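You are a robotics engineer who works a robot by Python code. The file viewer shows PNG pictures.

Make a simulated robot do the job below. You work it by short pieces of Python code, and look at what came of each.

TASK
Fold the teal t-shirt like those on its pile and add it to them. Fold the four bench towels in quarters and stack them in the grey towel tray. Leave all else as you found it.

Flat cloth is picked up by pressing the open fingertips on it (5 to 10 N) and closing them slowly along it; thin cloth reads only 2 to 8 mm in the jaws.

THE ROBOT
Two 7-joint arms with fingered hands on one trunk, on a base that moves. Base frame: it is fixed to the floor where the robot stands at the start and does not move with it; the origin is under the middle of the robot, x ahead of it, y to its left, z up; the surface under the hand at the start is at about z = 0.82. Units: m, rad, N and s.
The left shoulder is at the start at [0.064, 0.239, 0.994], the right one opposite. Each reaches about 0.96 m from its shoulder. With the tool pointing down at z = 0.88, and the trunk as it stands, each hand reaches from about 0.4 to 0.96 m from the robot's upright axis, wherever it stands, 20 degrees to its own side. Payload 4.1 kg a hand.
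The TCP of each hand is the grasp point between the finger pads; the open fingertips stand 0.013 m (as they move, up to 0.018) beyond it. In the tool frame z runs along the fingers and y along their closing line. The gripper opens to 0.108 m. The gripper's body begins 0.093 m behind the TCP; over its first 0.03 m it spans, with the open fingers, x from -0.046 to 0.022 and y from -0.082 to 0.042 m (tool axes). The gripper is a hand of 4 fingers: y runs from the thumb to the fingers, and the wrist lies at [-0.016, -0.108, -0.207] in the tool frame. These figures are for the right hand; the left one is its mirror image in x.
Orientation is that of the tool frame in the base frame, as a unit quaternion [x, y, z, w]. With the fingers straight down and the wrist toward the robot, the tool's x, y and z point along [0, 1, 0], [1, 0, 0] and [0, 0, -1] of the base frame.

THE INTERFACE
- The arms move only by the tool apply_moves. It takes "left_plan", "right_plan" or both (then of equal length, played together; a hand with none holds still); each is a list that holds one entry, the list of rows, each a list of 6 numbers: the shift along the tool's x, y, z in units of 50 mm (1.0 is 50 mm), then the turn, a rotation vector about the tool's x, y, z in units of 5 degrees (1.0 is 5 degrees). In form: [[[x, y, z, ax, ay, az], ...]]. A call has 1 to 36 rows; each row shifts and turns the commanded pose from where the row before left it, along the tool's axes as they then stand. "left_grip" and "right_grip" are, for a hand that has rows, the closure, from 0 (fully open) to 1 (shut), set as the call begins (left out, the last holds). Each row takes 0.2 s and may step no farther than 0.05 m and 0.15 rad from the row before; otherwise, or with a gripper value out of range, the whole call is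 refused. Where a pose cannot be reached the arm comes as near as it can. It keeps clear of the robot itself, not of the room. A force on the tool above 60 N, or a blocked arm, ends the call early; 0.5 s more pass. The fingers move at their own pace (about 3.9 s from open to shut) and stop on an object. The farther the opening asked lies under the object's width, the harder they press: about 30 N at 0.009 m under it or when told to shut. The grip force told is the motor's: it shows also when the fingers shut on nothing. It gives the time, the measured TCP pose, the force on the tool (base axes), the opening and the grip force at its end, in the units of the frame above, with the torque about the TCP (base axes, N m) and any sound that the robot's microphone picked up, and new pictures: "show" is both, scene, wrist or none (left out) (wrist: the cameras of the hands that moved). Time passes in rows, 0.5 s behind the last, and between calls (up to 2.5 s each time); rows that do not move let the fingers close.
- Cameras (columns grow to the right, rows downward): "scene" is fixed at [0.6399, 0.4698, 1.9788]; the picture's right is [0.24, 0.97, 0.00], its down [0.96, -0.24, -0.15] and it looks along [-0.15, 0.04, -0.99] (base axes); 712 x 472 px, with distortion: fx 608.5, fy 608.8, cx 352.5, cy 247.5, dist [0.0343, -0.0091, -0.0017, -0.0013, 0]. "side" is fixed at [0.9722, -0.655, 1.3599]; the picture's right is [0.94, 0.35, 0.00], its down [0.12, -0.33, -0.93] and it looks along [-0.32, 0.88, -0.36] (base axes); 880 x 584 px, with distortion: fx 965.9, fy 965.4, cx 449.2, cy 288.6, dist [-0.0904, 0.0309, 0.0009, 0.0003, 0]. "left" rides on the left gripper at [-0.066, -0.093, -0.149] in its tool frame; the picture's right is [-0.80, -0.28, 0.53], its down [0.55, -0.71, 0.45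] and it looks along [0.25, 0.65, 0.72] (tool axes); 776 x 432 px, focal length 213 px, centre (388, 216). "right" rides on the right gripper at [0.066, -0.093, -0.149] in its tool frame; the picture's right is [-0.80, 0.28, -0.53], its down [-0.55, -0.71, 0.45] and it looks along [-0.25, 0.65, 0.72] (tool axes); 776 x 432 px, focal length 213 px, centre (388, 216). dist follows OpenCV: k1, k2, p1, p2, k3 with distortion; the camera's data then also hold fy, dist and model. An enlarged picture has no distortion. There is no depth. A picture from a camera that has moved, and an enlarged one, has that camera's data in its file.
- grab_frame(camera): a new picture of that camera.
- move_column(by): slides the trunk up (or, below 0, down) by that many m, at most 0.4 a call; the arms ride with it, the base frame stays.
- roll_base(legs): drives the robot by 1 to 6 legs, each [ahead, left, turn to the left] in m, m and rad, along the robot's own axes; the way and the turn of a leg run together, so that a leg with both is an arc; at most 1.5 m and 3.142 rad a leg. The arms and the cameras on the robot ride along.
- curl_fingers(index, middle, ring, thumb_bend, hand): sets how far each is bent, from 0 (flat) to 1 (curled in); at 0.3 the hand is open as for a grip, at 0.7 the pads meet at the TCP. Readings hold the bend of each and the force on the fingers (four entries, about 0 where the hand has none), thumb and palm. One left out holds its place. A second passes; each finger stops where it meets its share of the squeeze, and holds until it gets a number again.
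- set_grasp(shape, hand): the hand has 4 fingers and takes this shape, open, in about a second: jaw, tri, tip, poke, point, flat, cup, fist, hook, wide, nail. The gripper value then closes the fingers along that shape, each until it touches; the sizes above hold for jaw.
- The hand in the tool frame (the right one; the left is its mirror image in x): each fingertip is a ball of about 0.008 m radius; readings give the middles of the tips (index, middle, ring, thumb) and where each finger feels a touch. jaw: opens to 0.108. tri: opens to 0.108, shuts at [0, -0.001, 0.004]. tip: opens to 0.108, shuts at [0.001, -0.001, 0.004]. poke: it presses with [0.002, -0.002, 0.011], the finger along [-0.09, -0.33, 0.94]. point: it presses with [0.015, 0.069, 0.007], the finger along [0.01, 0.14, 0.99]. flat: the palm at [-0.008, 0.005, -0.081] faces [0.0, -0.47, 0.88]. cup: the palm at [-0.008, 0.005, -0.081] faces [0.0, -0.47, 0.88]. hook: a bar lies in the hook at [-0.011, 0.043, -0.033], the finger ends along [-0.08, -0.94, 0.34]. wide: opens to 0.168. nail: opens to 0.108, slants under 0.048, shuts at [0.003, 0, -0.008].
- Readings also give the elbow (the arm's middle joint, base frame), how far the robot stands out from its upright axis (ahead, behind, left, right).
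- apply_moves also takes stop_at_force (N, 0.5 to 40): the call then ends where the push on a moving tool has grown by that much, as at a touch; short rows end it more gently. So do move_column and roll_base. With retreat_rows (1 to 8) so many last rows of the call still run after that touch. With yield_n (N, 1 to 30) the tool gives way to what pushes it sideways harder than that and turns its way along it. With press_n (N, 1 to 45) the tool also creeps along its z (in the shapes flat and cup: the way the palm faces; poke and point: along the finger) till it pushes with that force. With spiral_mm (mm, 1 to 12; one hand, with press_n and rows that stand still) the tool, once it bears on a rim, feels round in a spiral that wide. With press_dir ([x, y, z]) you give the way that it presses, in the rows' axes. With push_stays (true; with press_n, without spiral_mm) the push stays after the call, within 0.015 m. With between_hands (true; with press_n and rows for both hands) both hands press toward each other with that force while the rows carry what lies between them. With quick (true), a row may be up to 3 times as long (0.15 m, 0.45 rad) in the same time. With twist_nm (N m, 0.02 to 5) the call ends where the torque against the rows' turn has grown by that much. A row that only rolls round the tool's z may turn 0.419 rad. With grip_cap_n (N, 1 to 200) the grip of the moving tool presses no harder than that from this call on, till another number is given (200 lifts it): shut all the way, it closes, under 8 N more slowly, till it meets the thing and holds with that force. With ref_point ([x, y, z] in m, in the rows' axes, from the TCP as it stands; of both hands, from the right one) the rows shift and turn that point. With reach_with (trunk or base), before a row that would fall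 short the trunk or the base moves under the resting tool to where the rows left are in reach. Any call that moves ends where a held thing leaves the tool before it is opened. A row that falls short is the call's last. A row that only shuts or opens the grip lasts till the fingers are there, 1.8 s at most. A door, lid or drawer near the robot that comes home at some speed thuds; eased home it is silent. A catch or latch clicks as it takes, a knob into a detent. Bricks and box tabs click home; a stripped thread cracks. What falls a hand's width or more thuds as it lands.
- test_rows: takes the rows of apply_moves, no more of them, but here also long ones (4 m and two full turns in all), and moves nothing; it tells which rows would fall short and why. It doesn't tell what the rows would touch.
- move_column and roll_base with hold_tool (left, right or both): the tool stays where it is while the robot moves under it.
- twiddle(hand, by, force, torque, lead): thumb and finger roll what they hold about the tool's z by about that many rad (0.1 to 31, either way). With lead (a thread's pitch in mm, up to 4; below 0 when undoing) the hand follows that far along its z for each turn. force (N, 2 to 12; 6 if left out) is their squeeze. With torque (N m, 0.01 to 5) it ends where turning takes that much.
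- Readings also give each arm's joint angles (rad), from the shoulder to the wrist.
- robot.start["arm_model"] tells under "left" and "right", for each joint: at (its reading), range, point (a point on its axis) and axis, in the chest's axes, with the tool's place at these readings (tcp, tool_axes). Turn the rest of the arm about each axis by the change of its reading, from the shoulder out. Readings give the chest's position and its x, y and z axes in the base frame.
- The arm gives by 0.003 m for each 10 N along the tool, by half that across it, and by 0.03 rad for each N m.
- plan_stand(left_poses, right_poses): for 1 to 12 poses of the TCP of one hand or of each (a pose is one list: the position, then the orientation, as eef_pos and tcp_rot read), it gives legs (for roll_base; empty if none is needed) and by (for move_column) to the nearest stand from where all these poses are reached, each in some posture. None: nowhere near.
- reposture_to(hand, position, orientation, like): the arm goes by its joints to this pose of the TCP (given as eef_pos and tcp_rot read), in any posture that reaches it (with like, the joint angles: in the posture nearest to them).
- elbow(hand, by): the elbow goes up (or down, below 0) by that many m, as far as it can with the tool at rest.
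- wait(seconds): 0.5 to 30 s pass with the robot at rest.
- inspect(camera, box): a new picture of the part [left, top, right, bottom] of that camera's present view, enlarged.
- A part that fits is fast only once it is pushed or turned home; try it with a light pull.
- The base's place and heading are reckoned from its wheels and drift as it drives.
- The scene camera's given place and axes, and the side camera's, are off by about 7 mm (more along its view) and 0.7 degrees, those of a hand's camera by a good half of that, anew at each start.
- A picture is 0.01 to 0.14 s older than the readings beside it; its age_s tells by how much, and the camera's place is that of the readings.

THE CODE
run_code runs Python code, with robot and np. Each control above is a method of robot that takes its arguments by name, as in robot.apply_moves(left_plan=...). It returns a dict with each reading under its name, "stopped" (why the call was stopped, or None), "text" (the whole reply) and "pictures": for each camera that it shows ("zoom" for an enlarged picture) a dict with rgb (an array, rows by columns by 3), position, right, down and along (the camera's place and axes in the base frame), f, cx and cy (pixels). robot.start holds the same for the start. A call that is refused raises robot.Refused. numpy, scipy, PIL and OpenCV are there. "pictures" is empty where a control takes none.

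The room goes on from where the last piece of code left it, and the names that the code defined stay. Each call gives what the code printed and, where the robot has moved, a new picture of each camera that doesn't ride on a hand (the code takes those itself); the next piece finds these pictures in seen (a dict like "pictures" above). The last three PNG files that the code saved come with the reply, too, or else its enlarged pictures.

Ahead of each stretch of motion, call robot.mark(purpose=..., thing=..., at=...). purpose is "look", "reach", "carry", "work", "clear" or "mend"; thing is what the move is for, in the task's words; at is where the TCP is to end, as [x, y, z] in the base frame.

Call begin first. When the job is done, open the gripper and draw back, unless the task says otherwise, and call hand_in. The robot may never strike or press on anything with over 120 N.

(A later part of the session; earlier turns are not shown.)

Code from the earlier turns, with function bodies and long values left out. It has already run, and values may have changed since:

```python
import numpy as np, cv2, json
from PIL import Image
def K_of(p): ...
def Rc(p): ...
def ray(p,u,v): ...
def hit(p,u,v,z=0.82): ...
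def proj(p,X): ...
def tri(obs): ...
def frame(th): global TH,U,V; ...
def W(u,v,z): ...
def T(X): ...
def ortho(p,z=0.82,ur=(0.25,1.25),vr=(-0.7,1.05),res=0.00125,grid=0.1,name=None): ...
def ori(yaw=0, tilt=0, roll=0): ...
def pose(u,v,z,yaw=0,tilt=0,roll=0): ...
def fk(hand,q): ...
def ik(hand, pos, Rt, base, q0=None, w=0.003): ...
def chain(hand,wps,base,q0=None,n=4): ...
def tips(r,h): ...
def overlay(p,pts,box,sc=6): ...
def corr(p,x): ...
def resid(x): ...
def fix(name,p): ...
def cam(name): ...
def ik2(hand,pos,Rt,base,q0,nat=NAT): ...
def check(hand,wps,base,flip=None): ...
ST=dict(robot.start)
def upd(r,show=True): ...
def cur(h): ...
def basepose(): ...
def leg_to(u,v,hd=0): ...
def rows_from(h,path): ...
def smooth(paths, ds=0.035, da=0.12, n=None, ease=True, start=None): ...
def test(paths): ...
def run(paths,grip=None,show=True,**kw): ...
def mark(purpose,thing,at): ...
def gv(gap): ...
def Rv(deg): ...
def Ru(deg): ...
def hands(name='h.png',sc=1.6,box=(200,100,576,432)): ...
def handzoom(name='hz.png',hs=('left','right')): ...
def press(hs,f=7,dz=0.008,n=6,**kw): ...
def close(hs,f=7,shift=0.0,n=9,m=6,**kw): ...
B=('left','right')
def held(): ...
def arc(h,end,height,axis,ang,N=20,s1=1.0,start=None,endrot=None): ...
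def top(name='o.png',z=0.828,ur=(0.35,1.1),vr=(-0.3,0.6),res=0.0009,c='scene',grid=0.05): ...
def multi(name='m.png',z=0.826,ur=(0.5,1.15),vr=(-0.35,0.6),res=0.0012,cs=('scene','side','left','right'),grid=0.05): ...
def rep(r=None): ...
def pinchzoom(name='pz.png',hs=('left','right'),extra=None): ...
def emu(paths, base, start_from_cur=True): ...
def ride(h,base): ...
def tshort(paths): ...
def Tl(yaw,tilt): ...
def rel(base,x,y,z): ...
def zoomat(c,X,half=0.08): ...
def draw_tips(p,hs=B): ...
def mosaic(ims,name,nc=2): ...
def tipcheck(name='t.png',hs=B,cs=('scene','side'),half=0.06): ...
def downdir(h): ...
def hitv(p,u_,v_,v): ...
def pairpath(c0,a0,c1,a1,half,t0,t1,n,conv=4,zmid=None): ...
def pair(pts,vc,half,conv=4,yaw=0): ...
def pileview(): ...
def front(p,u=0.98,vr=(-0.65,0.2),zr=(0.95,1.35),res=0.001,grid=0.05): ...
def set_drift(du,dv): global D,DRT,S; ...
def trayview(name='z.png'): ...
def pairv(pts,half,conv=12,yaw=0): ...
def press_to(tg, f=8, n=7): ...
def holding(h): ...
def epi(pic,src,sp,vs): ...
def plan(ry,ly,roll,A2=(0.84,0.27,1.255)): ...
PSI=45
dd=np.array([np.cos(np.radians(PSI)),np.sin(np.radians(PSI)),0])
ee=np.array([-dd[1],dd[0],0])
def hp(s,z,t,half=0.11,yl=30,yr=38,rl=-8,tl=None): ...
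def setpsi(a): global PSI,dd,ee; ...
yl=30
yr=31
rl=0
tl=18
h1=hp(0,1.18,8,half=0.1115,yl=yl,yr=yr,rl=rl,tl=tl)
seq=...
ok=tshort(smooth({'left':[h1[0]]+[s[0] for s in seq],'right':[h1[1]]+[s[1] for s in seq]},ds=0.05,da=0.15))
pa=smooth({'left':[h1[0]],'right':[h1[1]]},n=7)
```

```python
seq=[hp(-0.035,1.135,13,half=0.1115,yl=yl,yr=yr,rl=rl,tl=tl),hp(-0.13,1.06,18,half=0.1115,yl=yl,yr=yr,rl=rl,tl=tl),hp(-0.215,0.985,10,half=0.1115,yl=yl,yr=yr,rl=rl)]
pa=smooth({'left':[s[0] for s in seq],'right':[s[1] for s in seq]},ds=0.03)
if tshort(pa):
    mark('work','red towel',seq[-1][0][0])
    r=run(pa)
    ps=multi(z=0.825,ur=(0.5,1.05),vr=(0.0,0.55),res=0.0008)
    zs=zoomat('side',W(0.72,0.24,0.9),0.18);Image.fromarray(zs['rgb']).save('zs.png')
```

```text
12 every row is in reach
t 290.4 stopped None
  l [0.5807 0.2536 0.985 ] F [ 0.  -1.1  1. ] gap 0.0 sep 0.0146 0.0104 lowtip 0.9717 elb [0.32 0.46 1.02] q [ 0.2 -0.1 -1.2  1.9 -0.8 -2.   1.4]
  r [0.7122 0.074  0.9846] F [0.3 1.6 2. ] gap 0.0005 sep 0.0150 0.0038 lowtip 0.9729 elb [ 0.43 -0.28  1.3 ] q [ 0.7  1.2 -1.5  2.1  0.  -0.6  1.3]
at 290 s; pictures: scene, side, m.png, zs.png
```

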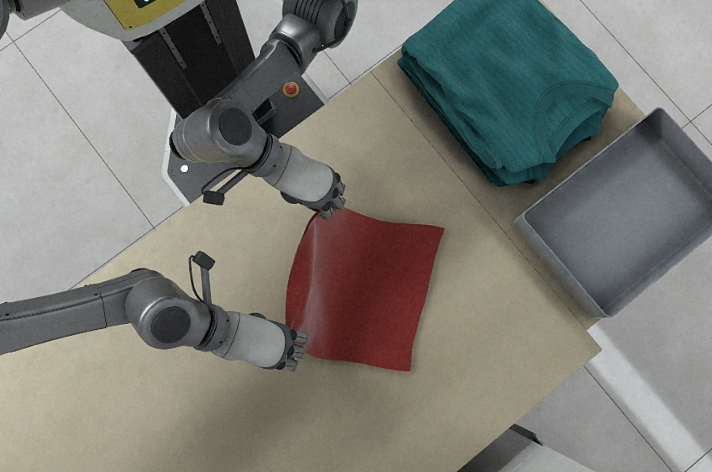

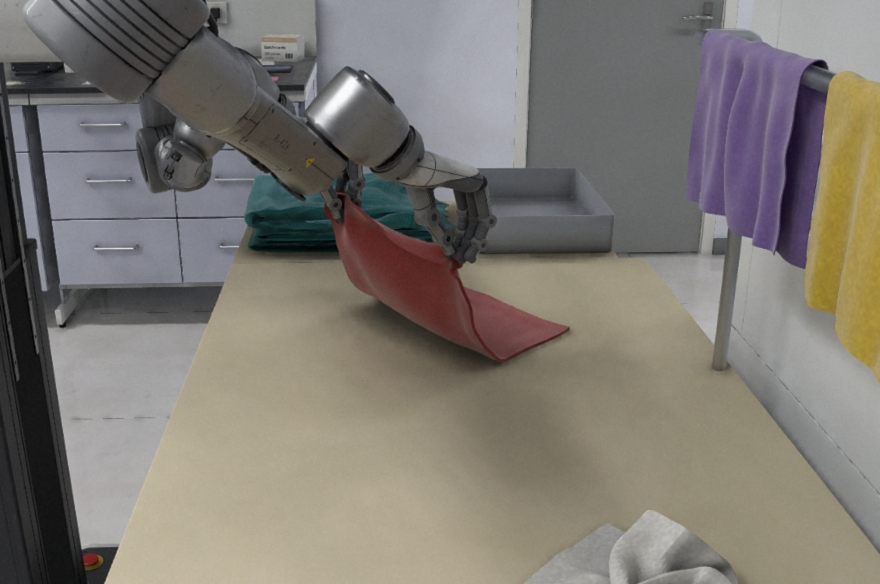

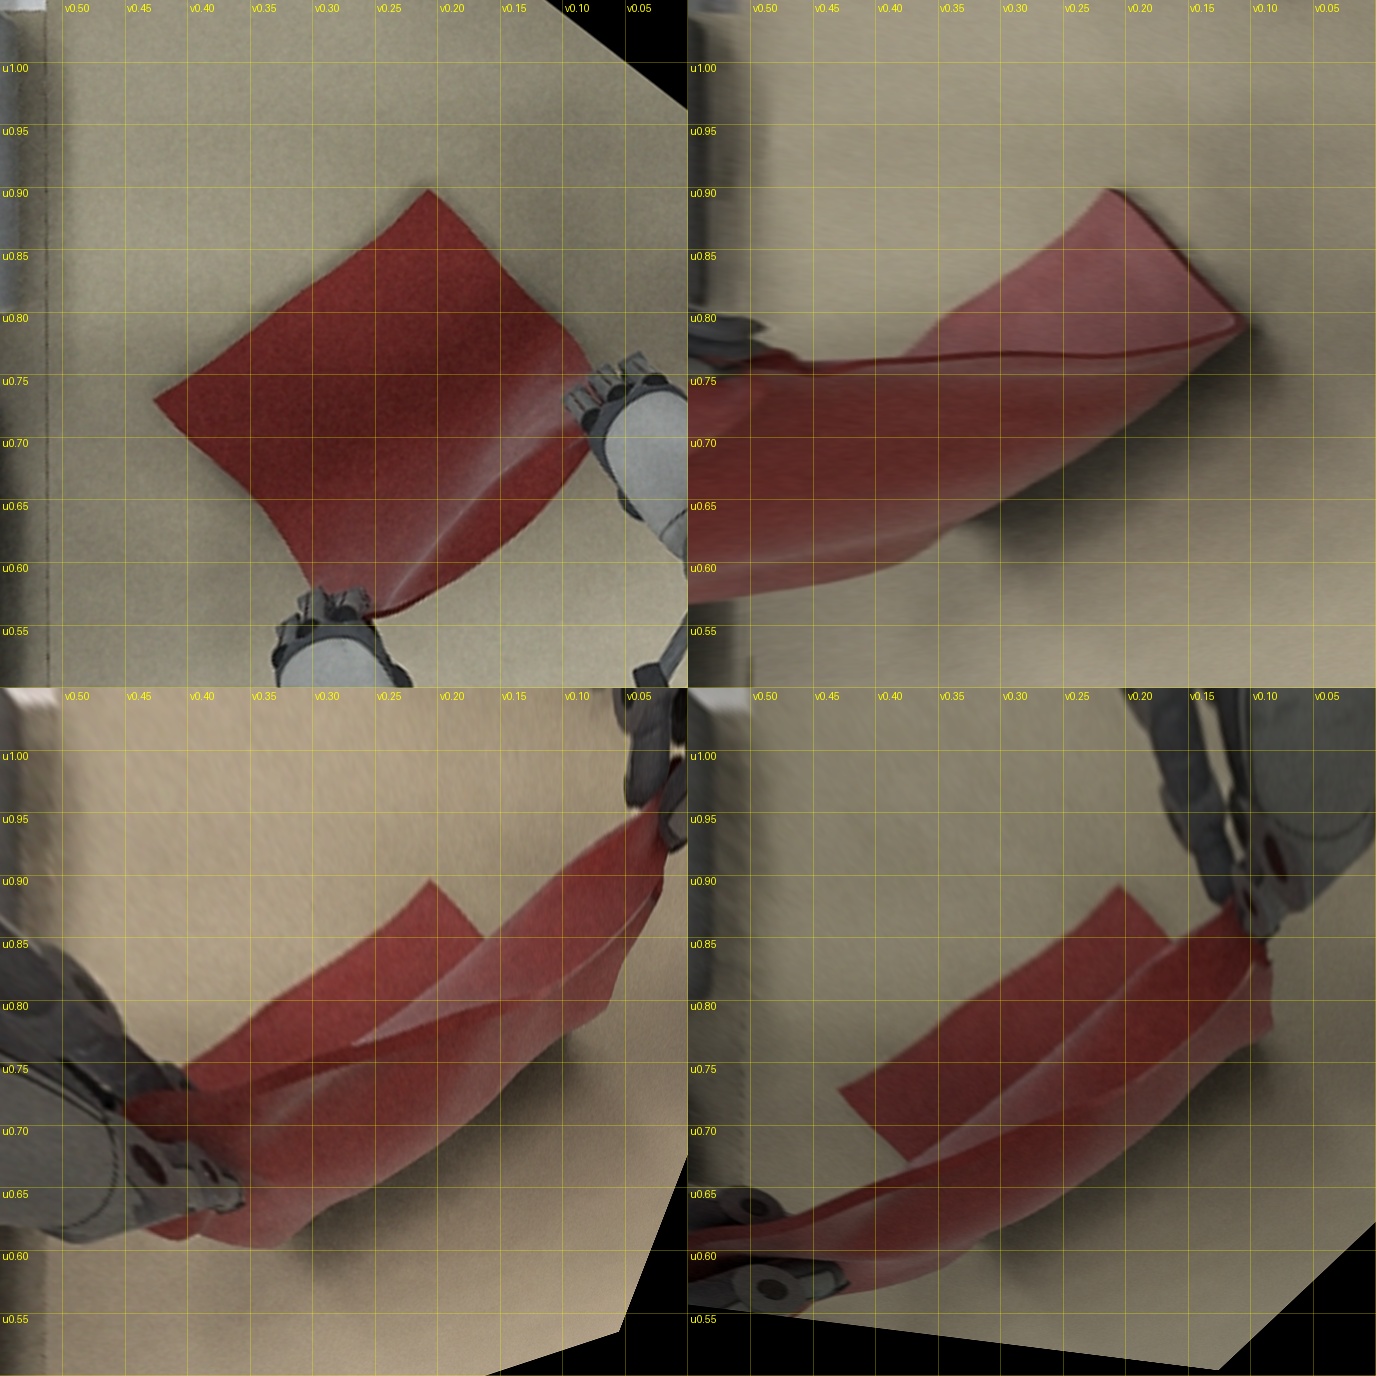

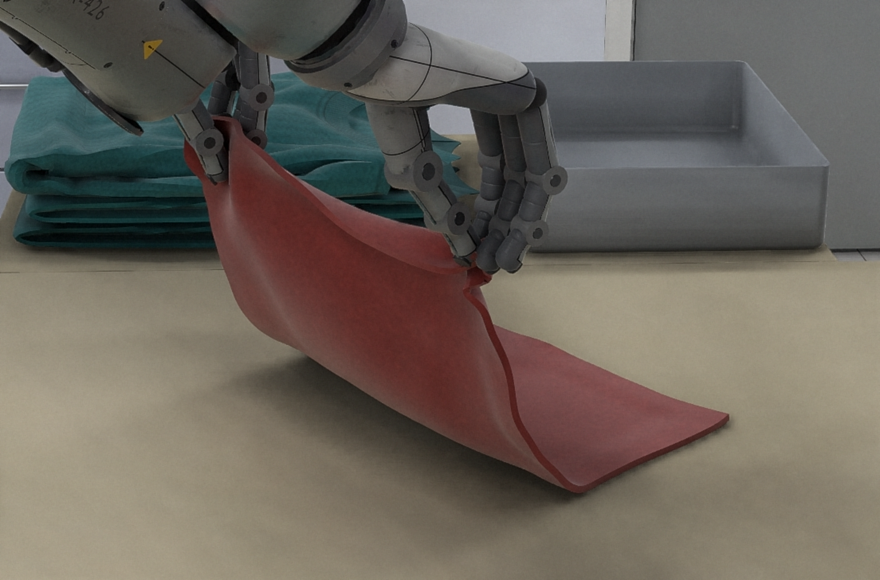

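```python
tl_,tr_=np.array([0.712,0.3845]),np.array([0.856,0.208])
l0,r0=cur('left')[0][:2],cur('right')[0][:2]
prof=[(0.10,0.962,6),(0.40,0.953,-6),(0.73,0.914,-18),(0.93,0.872,-26),(1.0,0.848,-28)]
wp={'left':[((*(l0+(tl_-l0)*f),z),ori(30+5*f,t)) for f,z,t in prof],'right':[((*(r0+(tr_-r0)*f),z),ori(31+8*f,t)) for f,z,t in prof]}
pa=smooth(wp,ds=0.025,da=0.09)
if tshort(pa):
    mark('work','red towel',wp['left'][-1][0])
    r=run(pa)
    ps=multi(z=0.83,ur=(0.5,1.05),vr=(0.0,0.55),res=0.0008)
    zs=zoomat('side',W(0.77,0.26,0.86),0.14);Image.fromarray(zs['rgb']).save('zs.png')
    hands()
```

```text
13 every row is in reach
t 293.5 stopped None
  l [0.7115 0.3853 0.8475] F [ 0.9 -0.1  1.3] gap 0.0 sep 0.0137 0.0095 lowtip 0.8310 elb [0.41 0.58 1.05] q [ 0.4  0.2 -0.7  1.6  0.3 -1.7  1.4]
  r [0.8576 0.209  0.8482] F [0.3 0.2 0.8] gap 0.0005 sep 0.0150 0.0047 lowtip 0.8292 elb [0.62 0.04 1.28] q [ 1.3  0.3 -1.8  0.9  1.6 -0.8  0.3]
at 293 s; pictures: scene, side, m.png, zs.png, h.png
```

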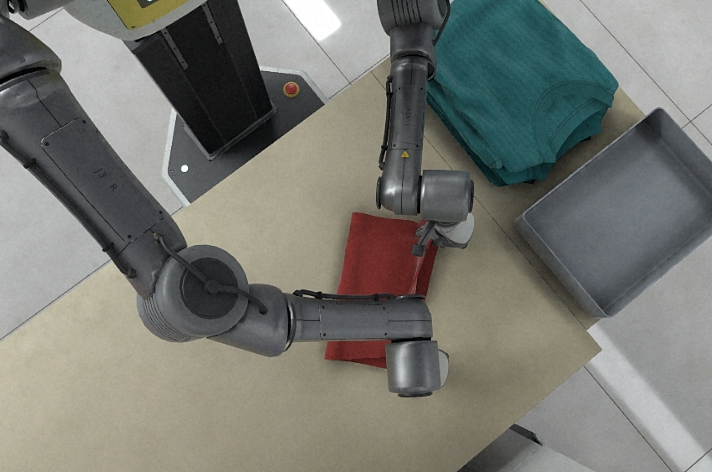

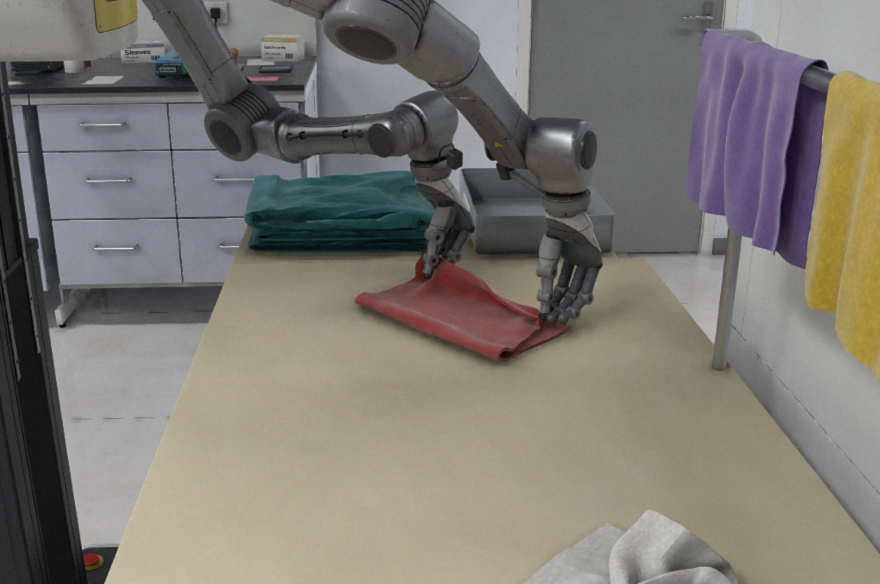

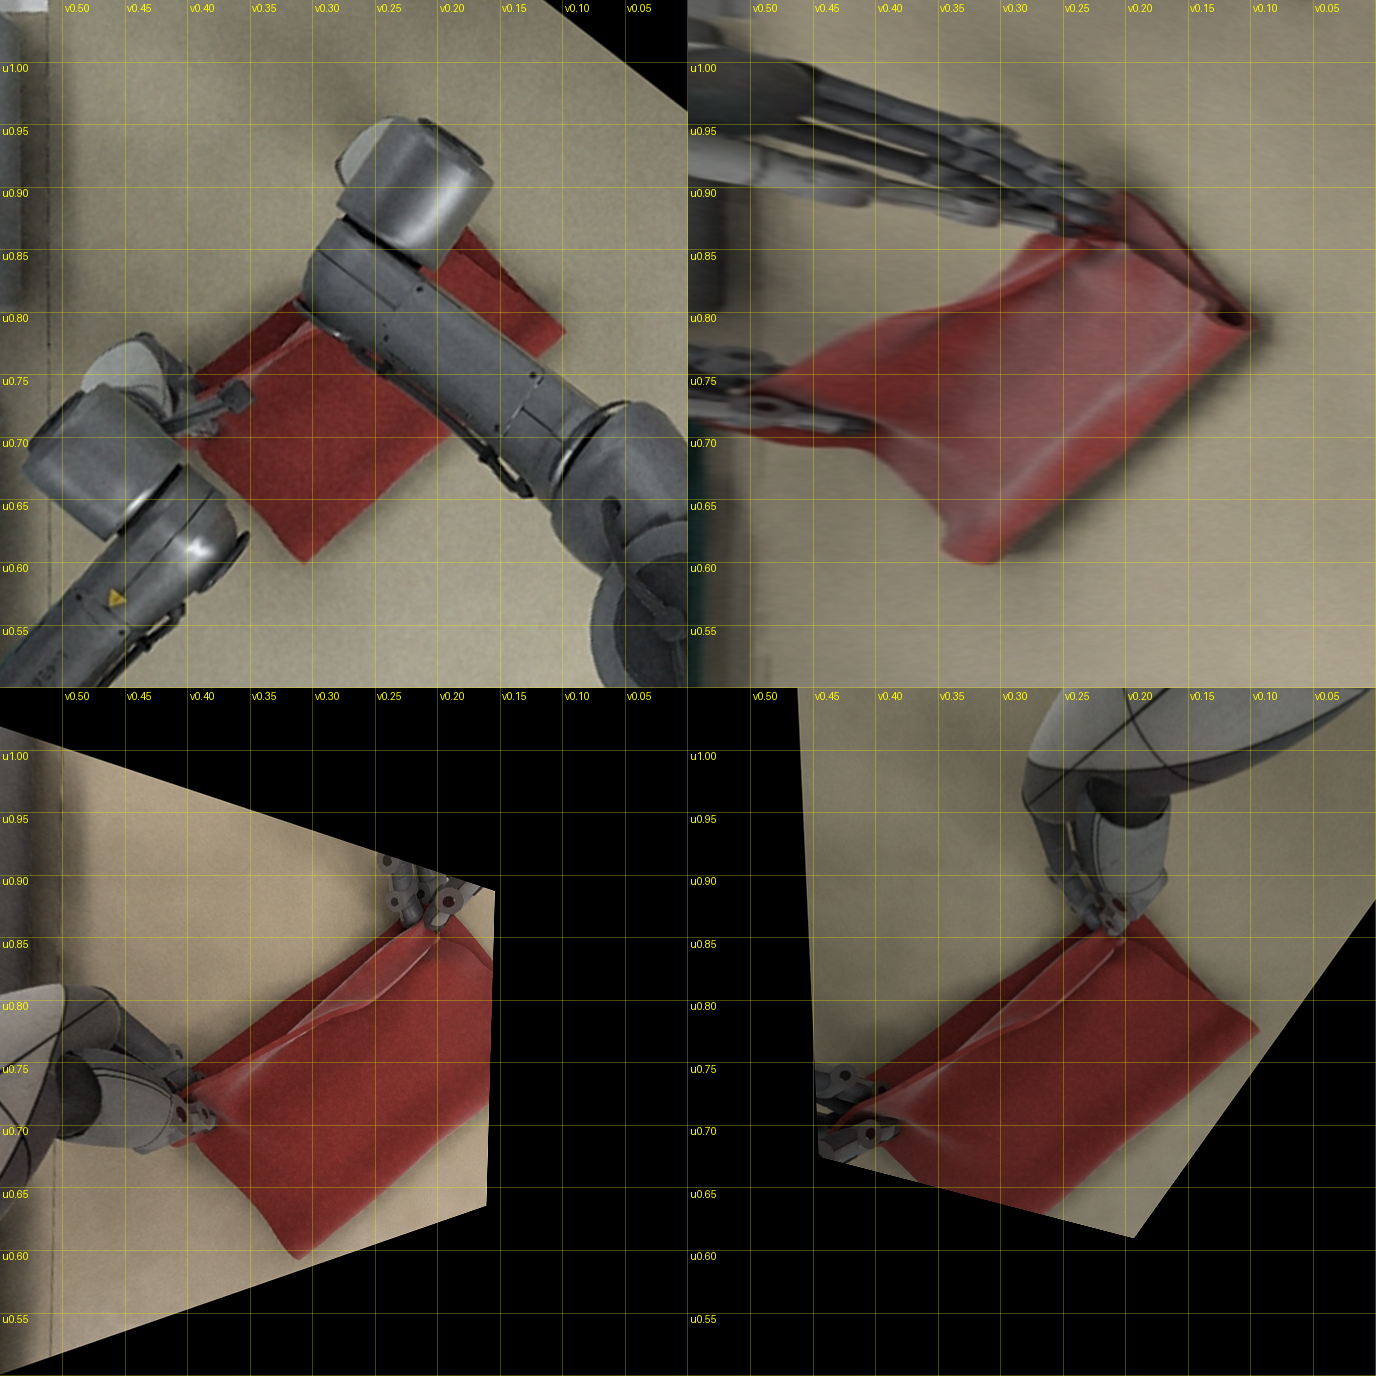

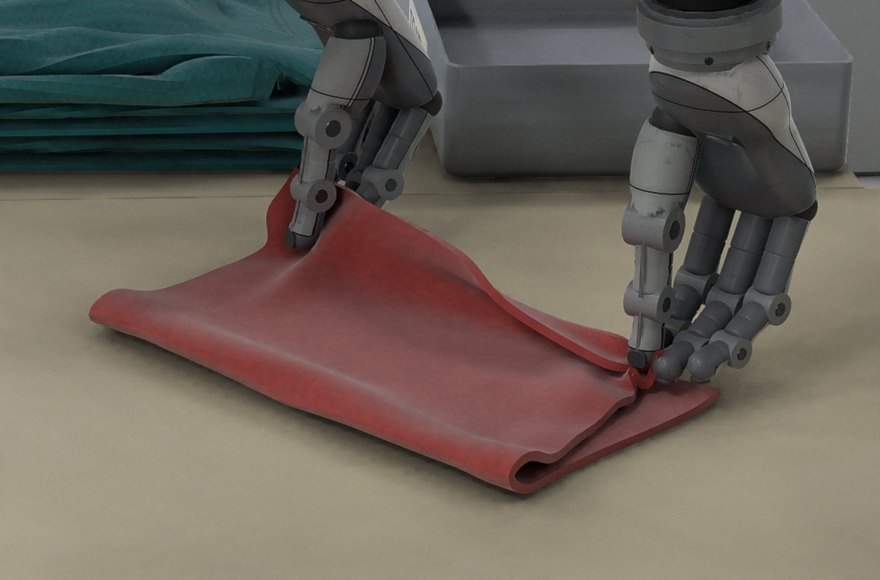

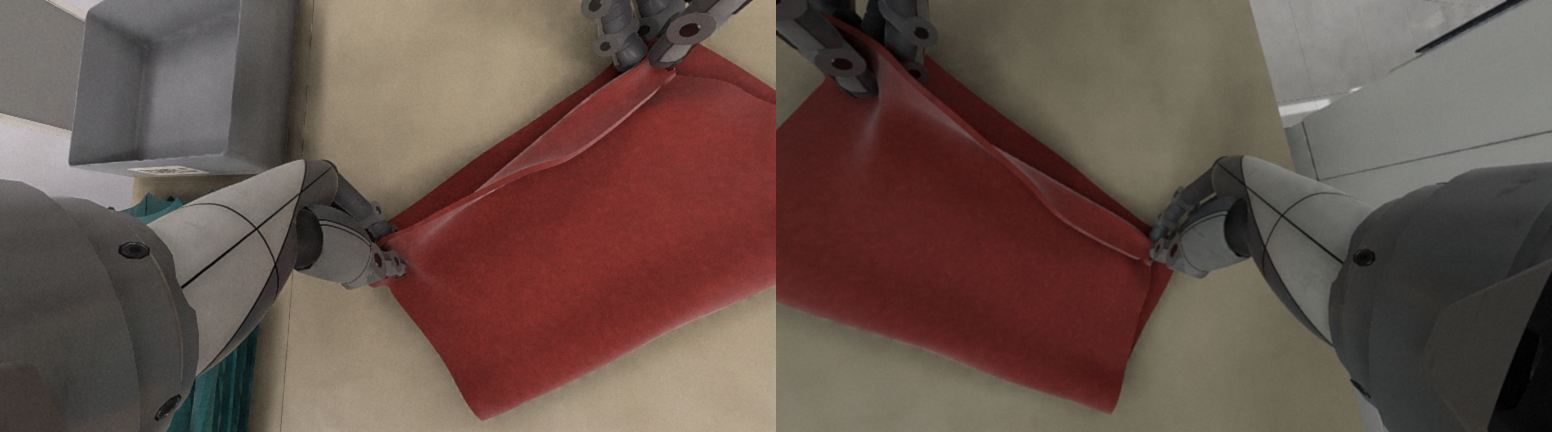

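```python
setpsi(44)
def pairr(pts,half,conv=14,roll=6):
    out={'left':[],'right':[]}
    for u,v,z,t,y in pts:
        d=np.array([-np.sin(np.radians(y)),np.cos(np.radians(y)),0])
        out['left'].append((np.array([u,v,z])+half*d,ori(y-conv,t,-roll)));out['right'].append((np.array([u,v,z])-half*d,ori(y+conv,t,roll)))
    return out
l0,r0=cur('left')[0],cur('right')[0]
Z=np.array([0,0,1.])
rel1={'left':[(l0+0.006*dd,ori(35,-12))],'right':[(r0+0.002*dd-0.001*Z,ori(42,-6))]}
rel2={'left':[(l0+0.04*dd-0.002*Z,ori(35,0)),(l0+0.075*dd+0.004*Z,ori(32,5))],'right':[(r0+0.035*dd-0.002*Z,ori(42,3)),(r0+0.07*dd+0.004*Z,ori(40,8))]}
for half,conv,roll in ((0.058,14,6),(0.055,14,8),(0.062,14,6)):
    hv=pairr([(0.81,0.30,0.93,5,0),(0.753,0.26,0.90,0,-46),(0.753,0.26,0.84,0,-46)],half,conv,roll)
    hv['left'][0]=((0.79,0.39,0.92),ori(-12,3,-3));hv['right'][0]=((0.83,0.22,0.92),ori(8,3,3))
    tshort(smooth({h:rel1[h]+rel2[h]+hv[h] for h in B},ds=0.04,da=0.14))
```

```text
22 every row is in reach
22 every row is in reach
22 every row is in reach
at 293 s; pictures: scene, side
```

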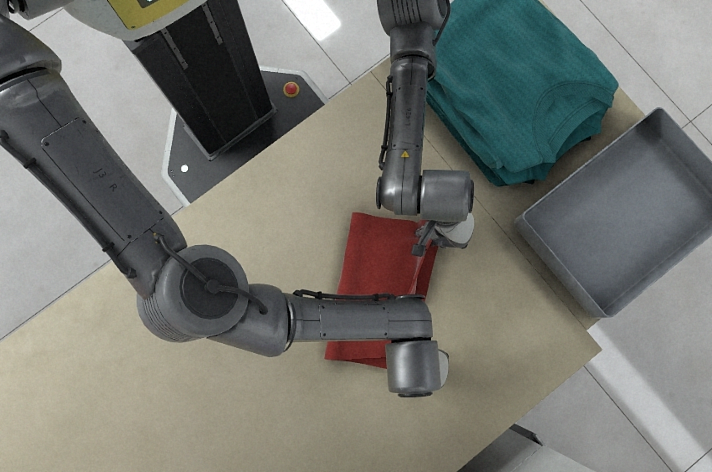

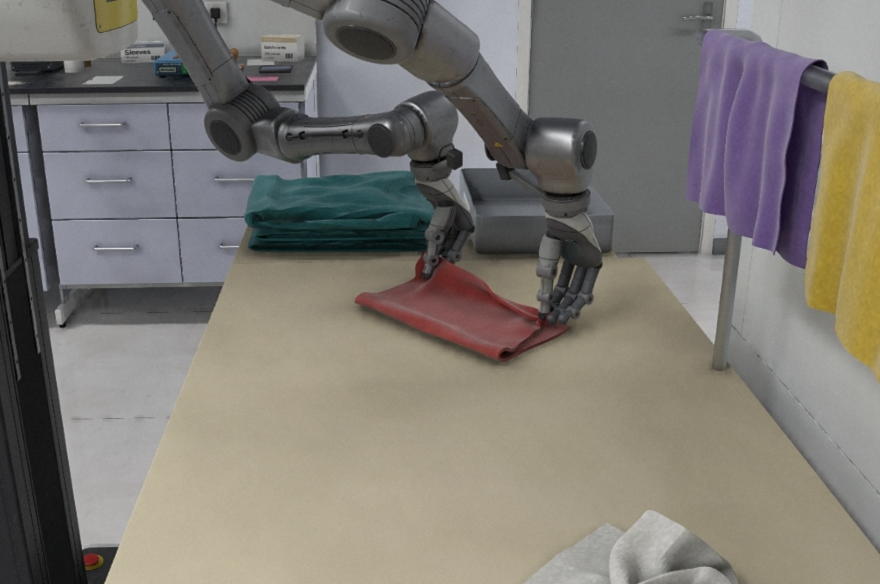

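```python
mark('clear','red towel',rel2['left'][-1][0])
p1=smooth(rel1,n=5,ease=False)
p2=smooth(rel2,n=6,start={h:p1[h][-1] for h in B})
r=run({h:p1[h]+p2[h] for h in B},grip={h:gv(0.03) for h in B})
ps=multi(z=0.83,ur=(0.5,1.05),vr=(0.0,0.55),res=0.0008)
zs=zoomat('side',W(0.78,0.26,0.86),0.14);Image.fromarray(zs['rgb']).save('zs.png')
```

```text
t 296.8 stopped None
  l [0.7654 0.4355 0.8508] F [-0.7  0.1  3. ] gap 0.0291 sep 0.0478 0.0481 lowtip 0.8380 elb [0.4  0.62 1.05] q [ 0.4  0.3 -0.9  1.6 -0.3 -1.5  1.6]
  r [0.9074 0.2561 0.8521] F [-1.6 -2.3 -0.5] gap 0.0296 sep 0.0447 0.0456 lowtip 0.8377 elb [ 0.57 -0.04  1.2 ] q [ 1.   0.4 -1.6  1.1  0.5 -0.3  0.8]
at 297 s; pictures: scene, side, m.png, zs.png
```

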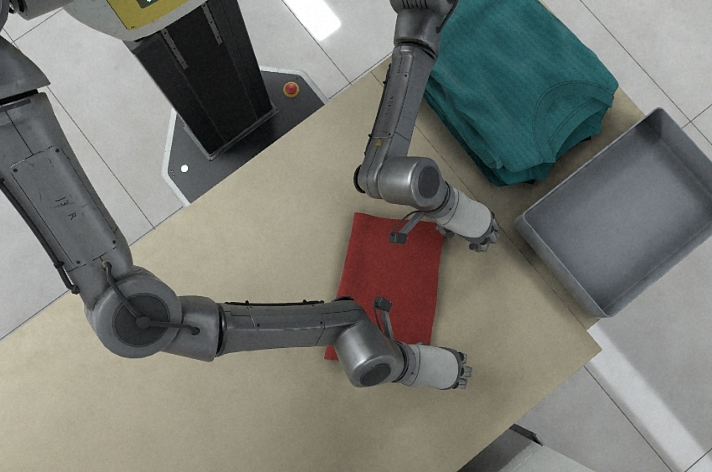

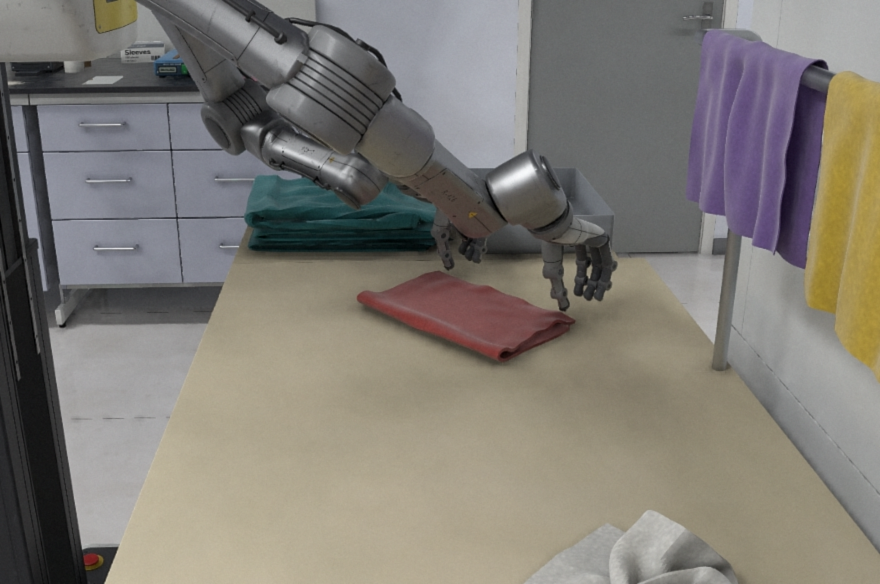

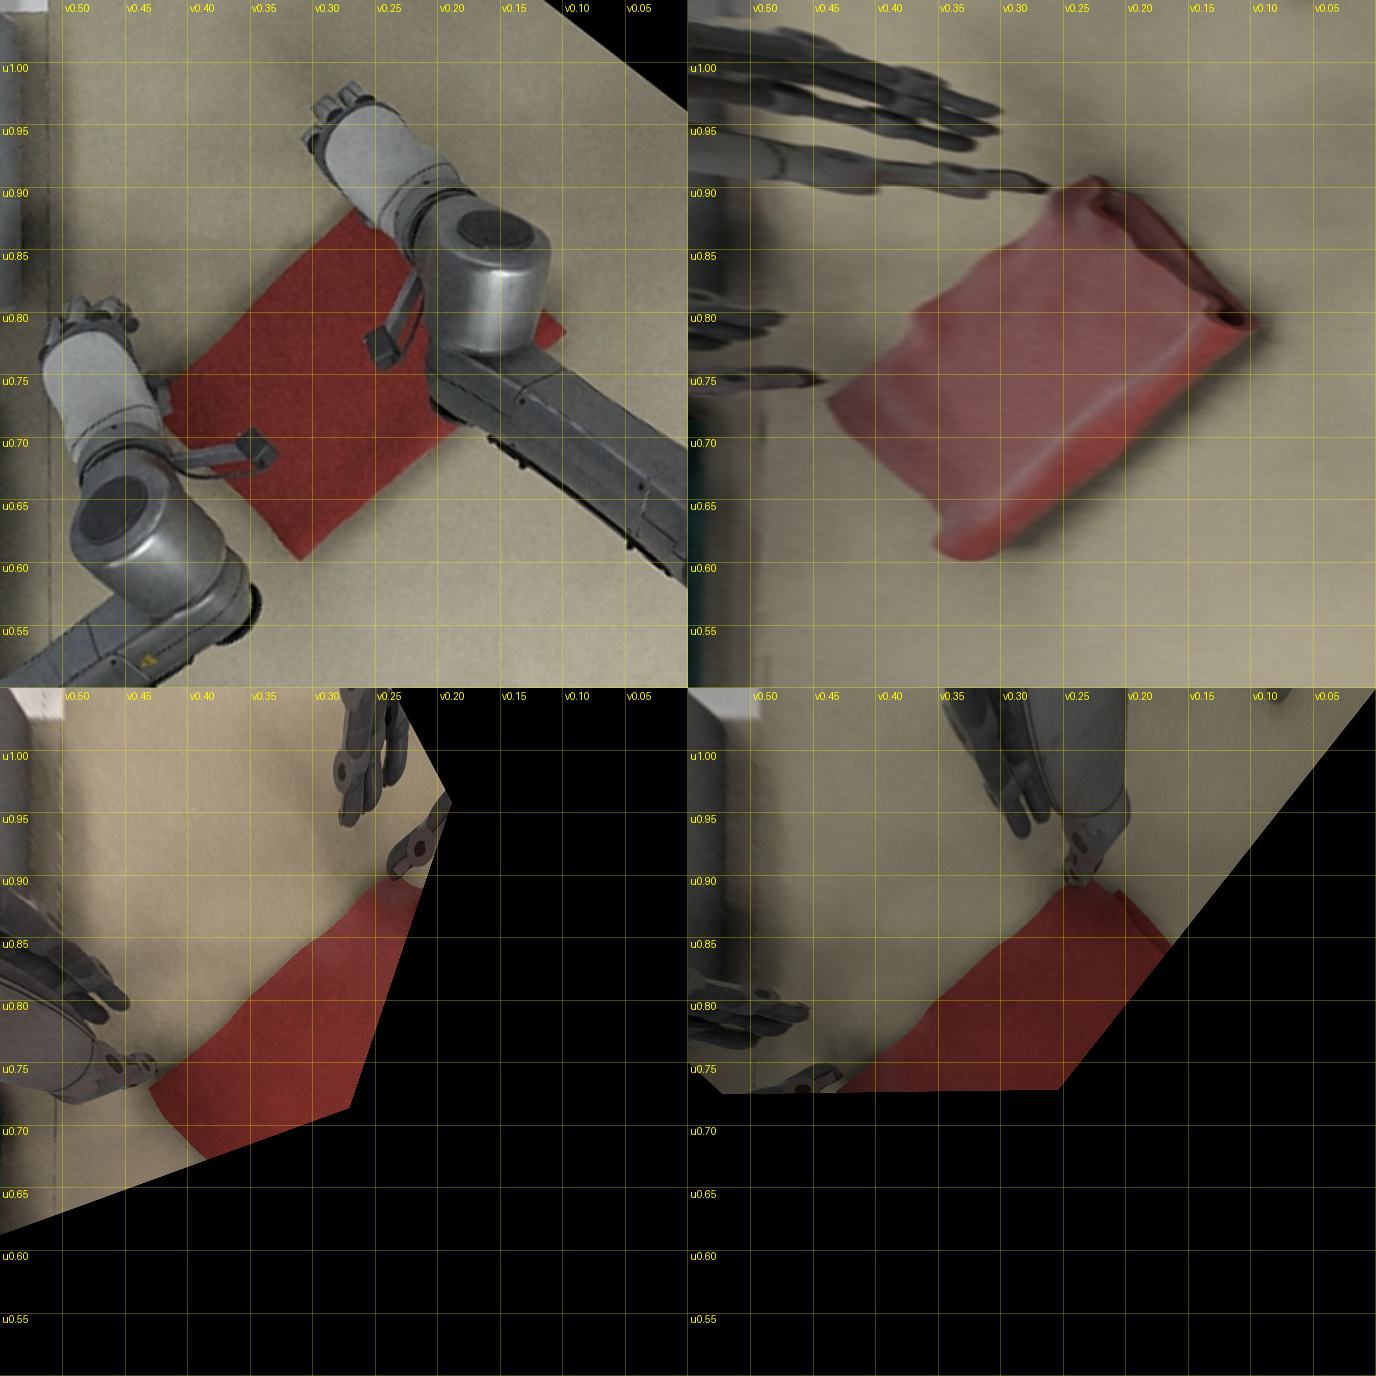

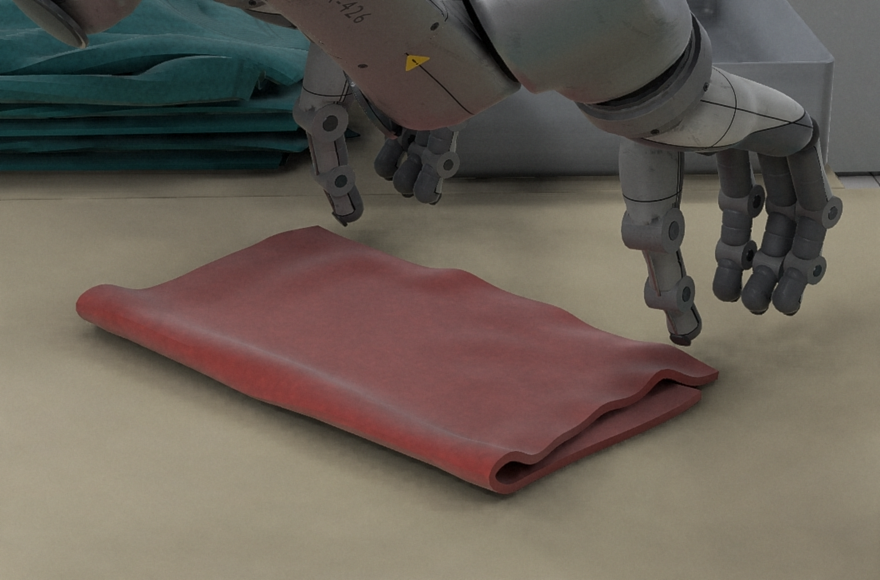

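```python
C=(0.7515,0.262);Y=-44.5
for half,conv,roll in ((0.05,13,9),(0.05,14,10),(0.053,14,9)):
    hv=pairr([(0.80,0.30,0.91,3,-12),(*C,0.868,2,Y)],half,conv,roll)
    hv['left'][0]=((0.80,0.385,0.905),ori(-14,3,-4));hv['right'][0]=((0.82,0.22,0.905),ori(5,5,4))
    pa=smooth(hv,ds=0.035,da=0.13)
    if tshort(pa): break
print(half,conv,roll)
mark('reach','red towel',hv['left'][-1][0])
r=run(pa,grip={h:gv(0.07) for h in B})
ps=multi(z=0.83,ur=(0.55,0.95),vr=(0.05,0.47),res=0.0006)
zs=zoomat('side',W(0.75,0.26,0.87),0.13);Image.fromarray(zs['rgb']).save('zs.png')
for h in B: print(np.round([T(x) for x in tips(ST,h)],3))
```

```text
15 every row is in reach
0.05 13 9
t 301.0 stopped None
  l [0.7868 0.2988 0.8681] F [-0.   0.2  2.4] gap 0.0684 sep 0.0831 0.0845 lowtip 0.8550 elb [0.55 0.66 1.19] q [ 0.9  0.6 -1.3  1.5  1.1 -0.6  0.2]
  r [0.7159 0.225  0.8672] F [1.5 2.1 3.4] gap 0.0707 sep 0.0842 0.0860 lowtip 0.8546 elb [ 0.42 -0.05  1.06] q [ 0.4  0.4 -1.2  1.7 -0.2 -1.6  1.9]
[[0.801 0.259 0.865]
 [0.818 0.268 0.864]
 [0.834 0.277 0.866]
 [0.768 0.336 0.863]]
[[0.756 0.21  0.865]
 [0.748 0.194 0.863]
 [0.738 0.179 0.863]
 [0.677 0.244 0.863]]
at 301 s; pictures: scene, side, m.png, zs.png
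```

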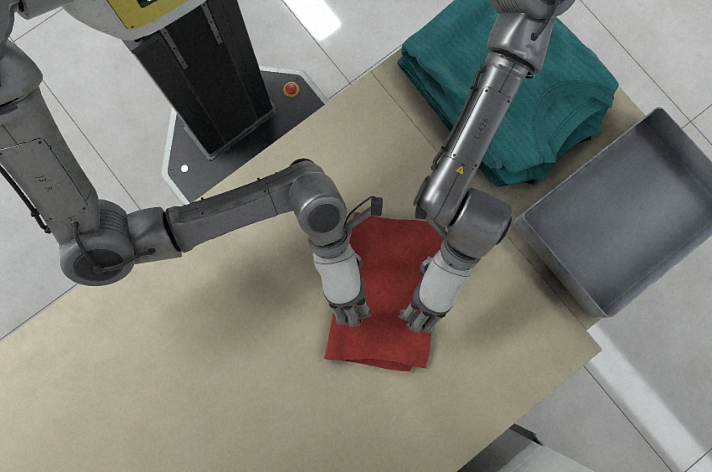

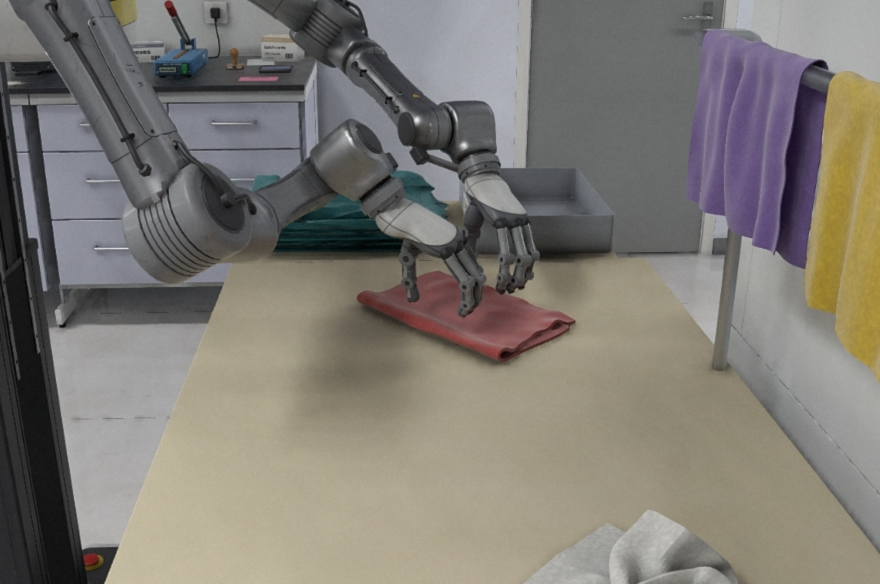

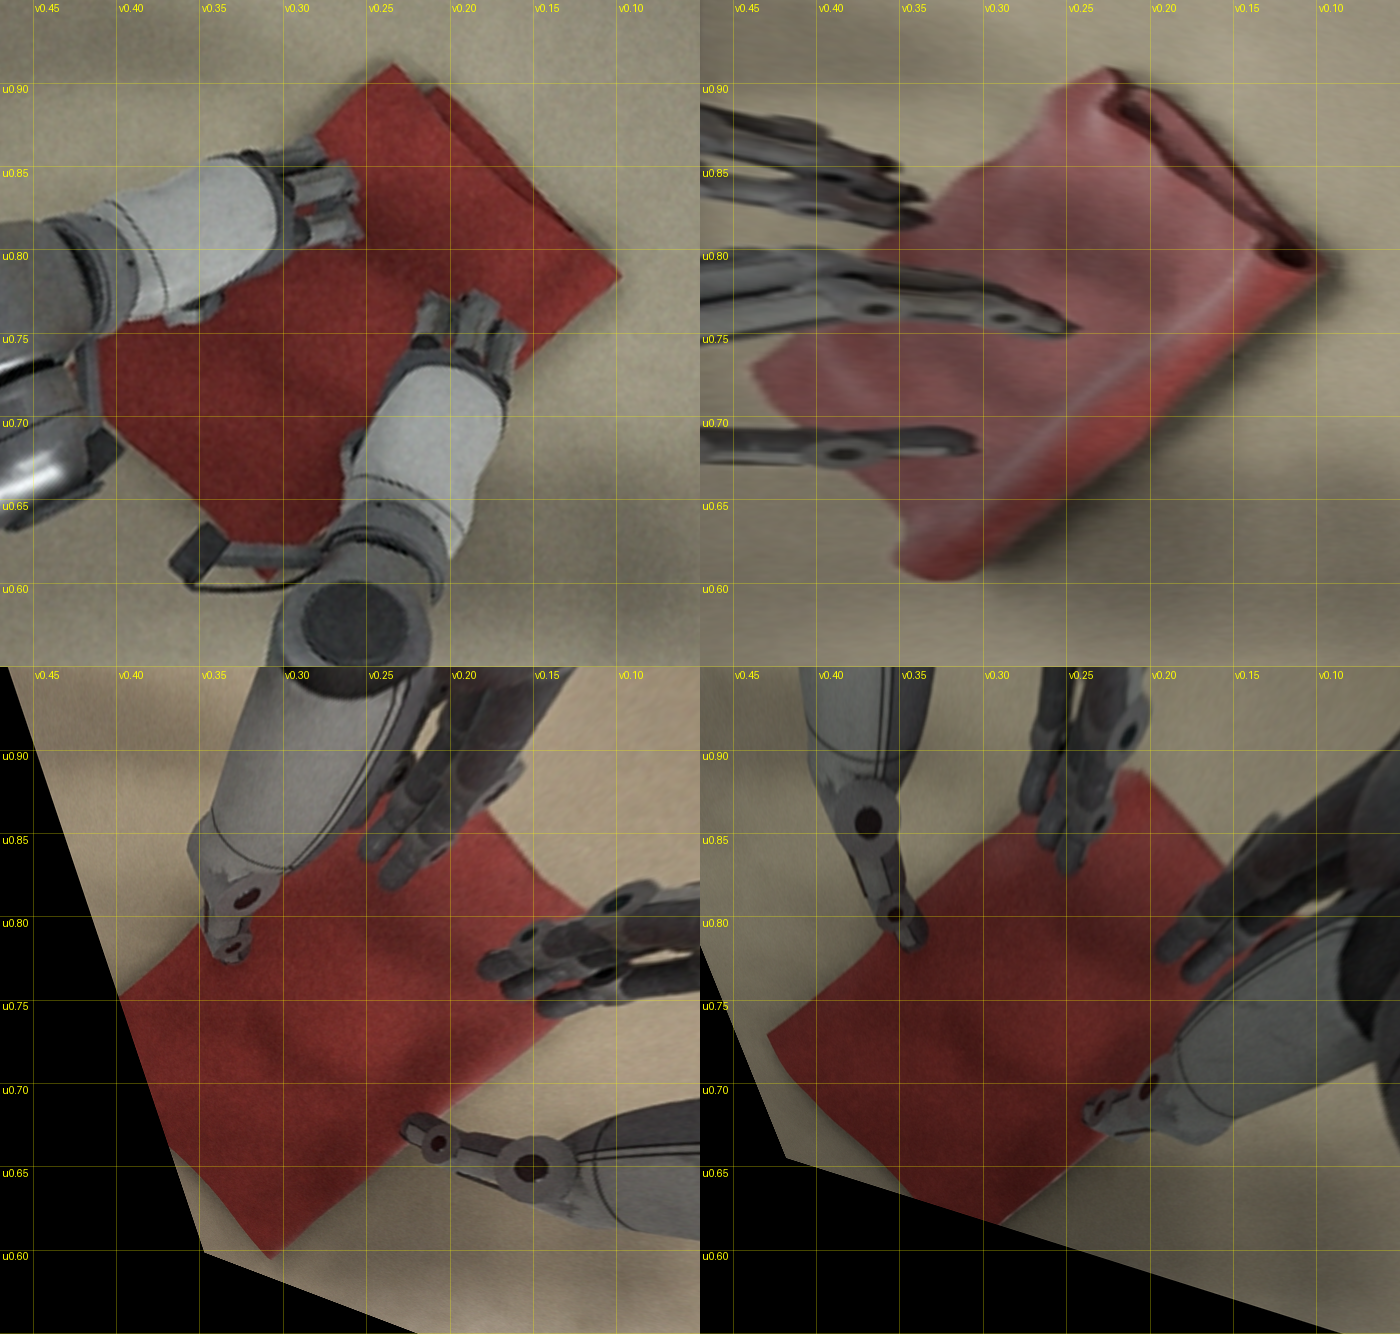

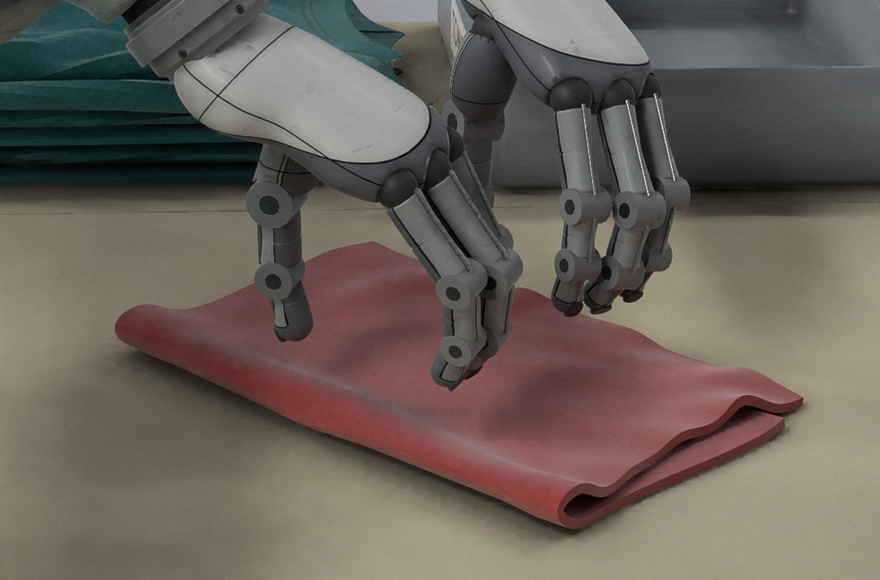

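```python
tg=pairr([(0.7522,0.2627,0.842,2,Y)],0.051,13,9)
mark('work','red towel',tg['left'][0][0])
pa=smooth(tg,n=3,ease=False);pa={h:p+[p[-1]]*5 for h,p in pa.items()}
r=run(pa,press_n=11)
r=close(B,f=11,n=14)
zs=zoomat('side',W(0.75,0.26,0.87),0.13);Image.fromarray(zs['rgb']).save('zs.png')
hands()
```

```text
t 303.1 stopped None
  l [0.7879 0.2985 0.8407] F [ 0.9 -0.2  6.5] gap 0.0692 sep 0.0838 0.0852 lowtip 0.8270 elb [0.55 0.65 1.18] q [ 0.8  0.5 -1.3  1.4  1.1 -0.5  0.1]
  r [0.7169 0.2266 0.8416] F [-0.1  1.6  4. ] gap 0.0707 sep 0.0842 0.0860 lowtip 0.8291 elb [ 0.42 -0.04  1.06] q [ 0.4  0.4 -1.2  1.6 -0.2 -1.5  1.9]
t 309.2 stopped None
  l [0.7876 0.2971 0.8398] F [ 0.4 -0.4 12.3] gap 0.0 sep 0.0191 0.0204 lowtip 0.8261 elb [0.55 0.65 1.18] q [ 0.8  0.5 -1.3  1.4  1.1 -0.5  0.1]
  r [0.7188 0.2281 0.8388] F [ 2.5  1.  11.4] gap 0.0 sep 0.0175 0.0191 lowtip 0.8260 elb [ 0.42 -0.04  1.06] q [ 0.4  0.3 -1.2  1.6 -0.2 -1.5  1.9]
at 309 s; pictures: scene, side, zs.png, h.png
```

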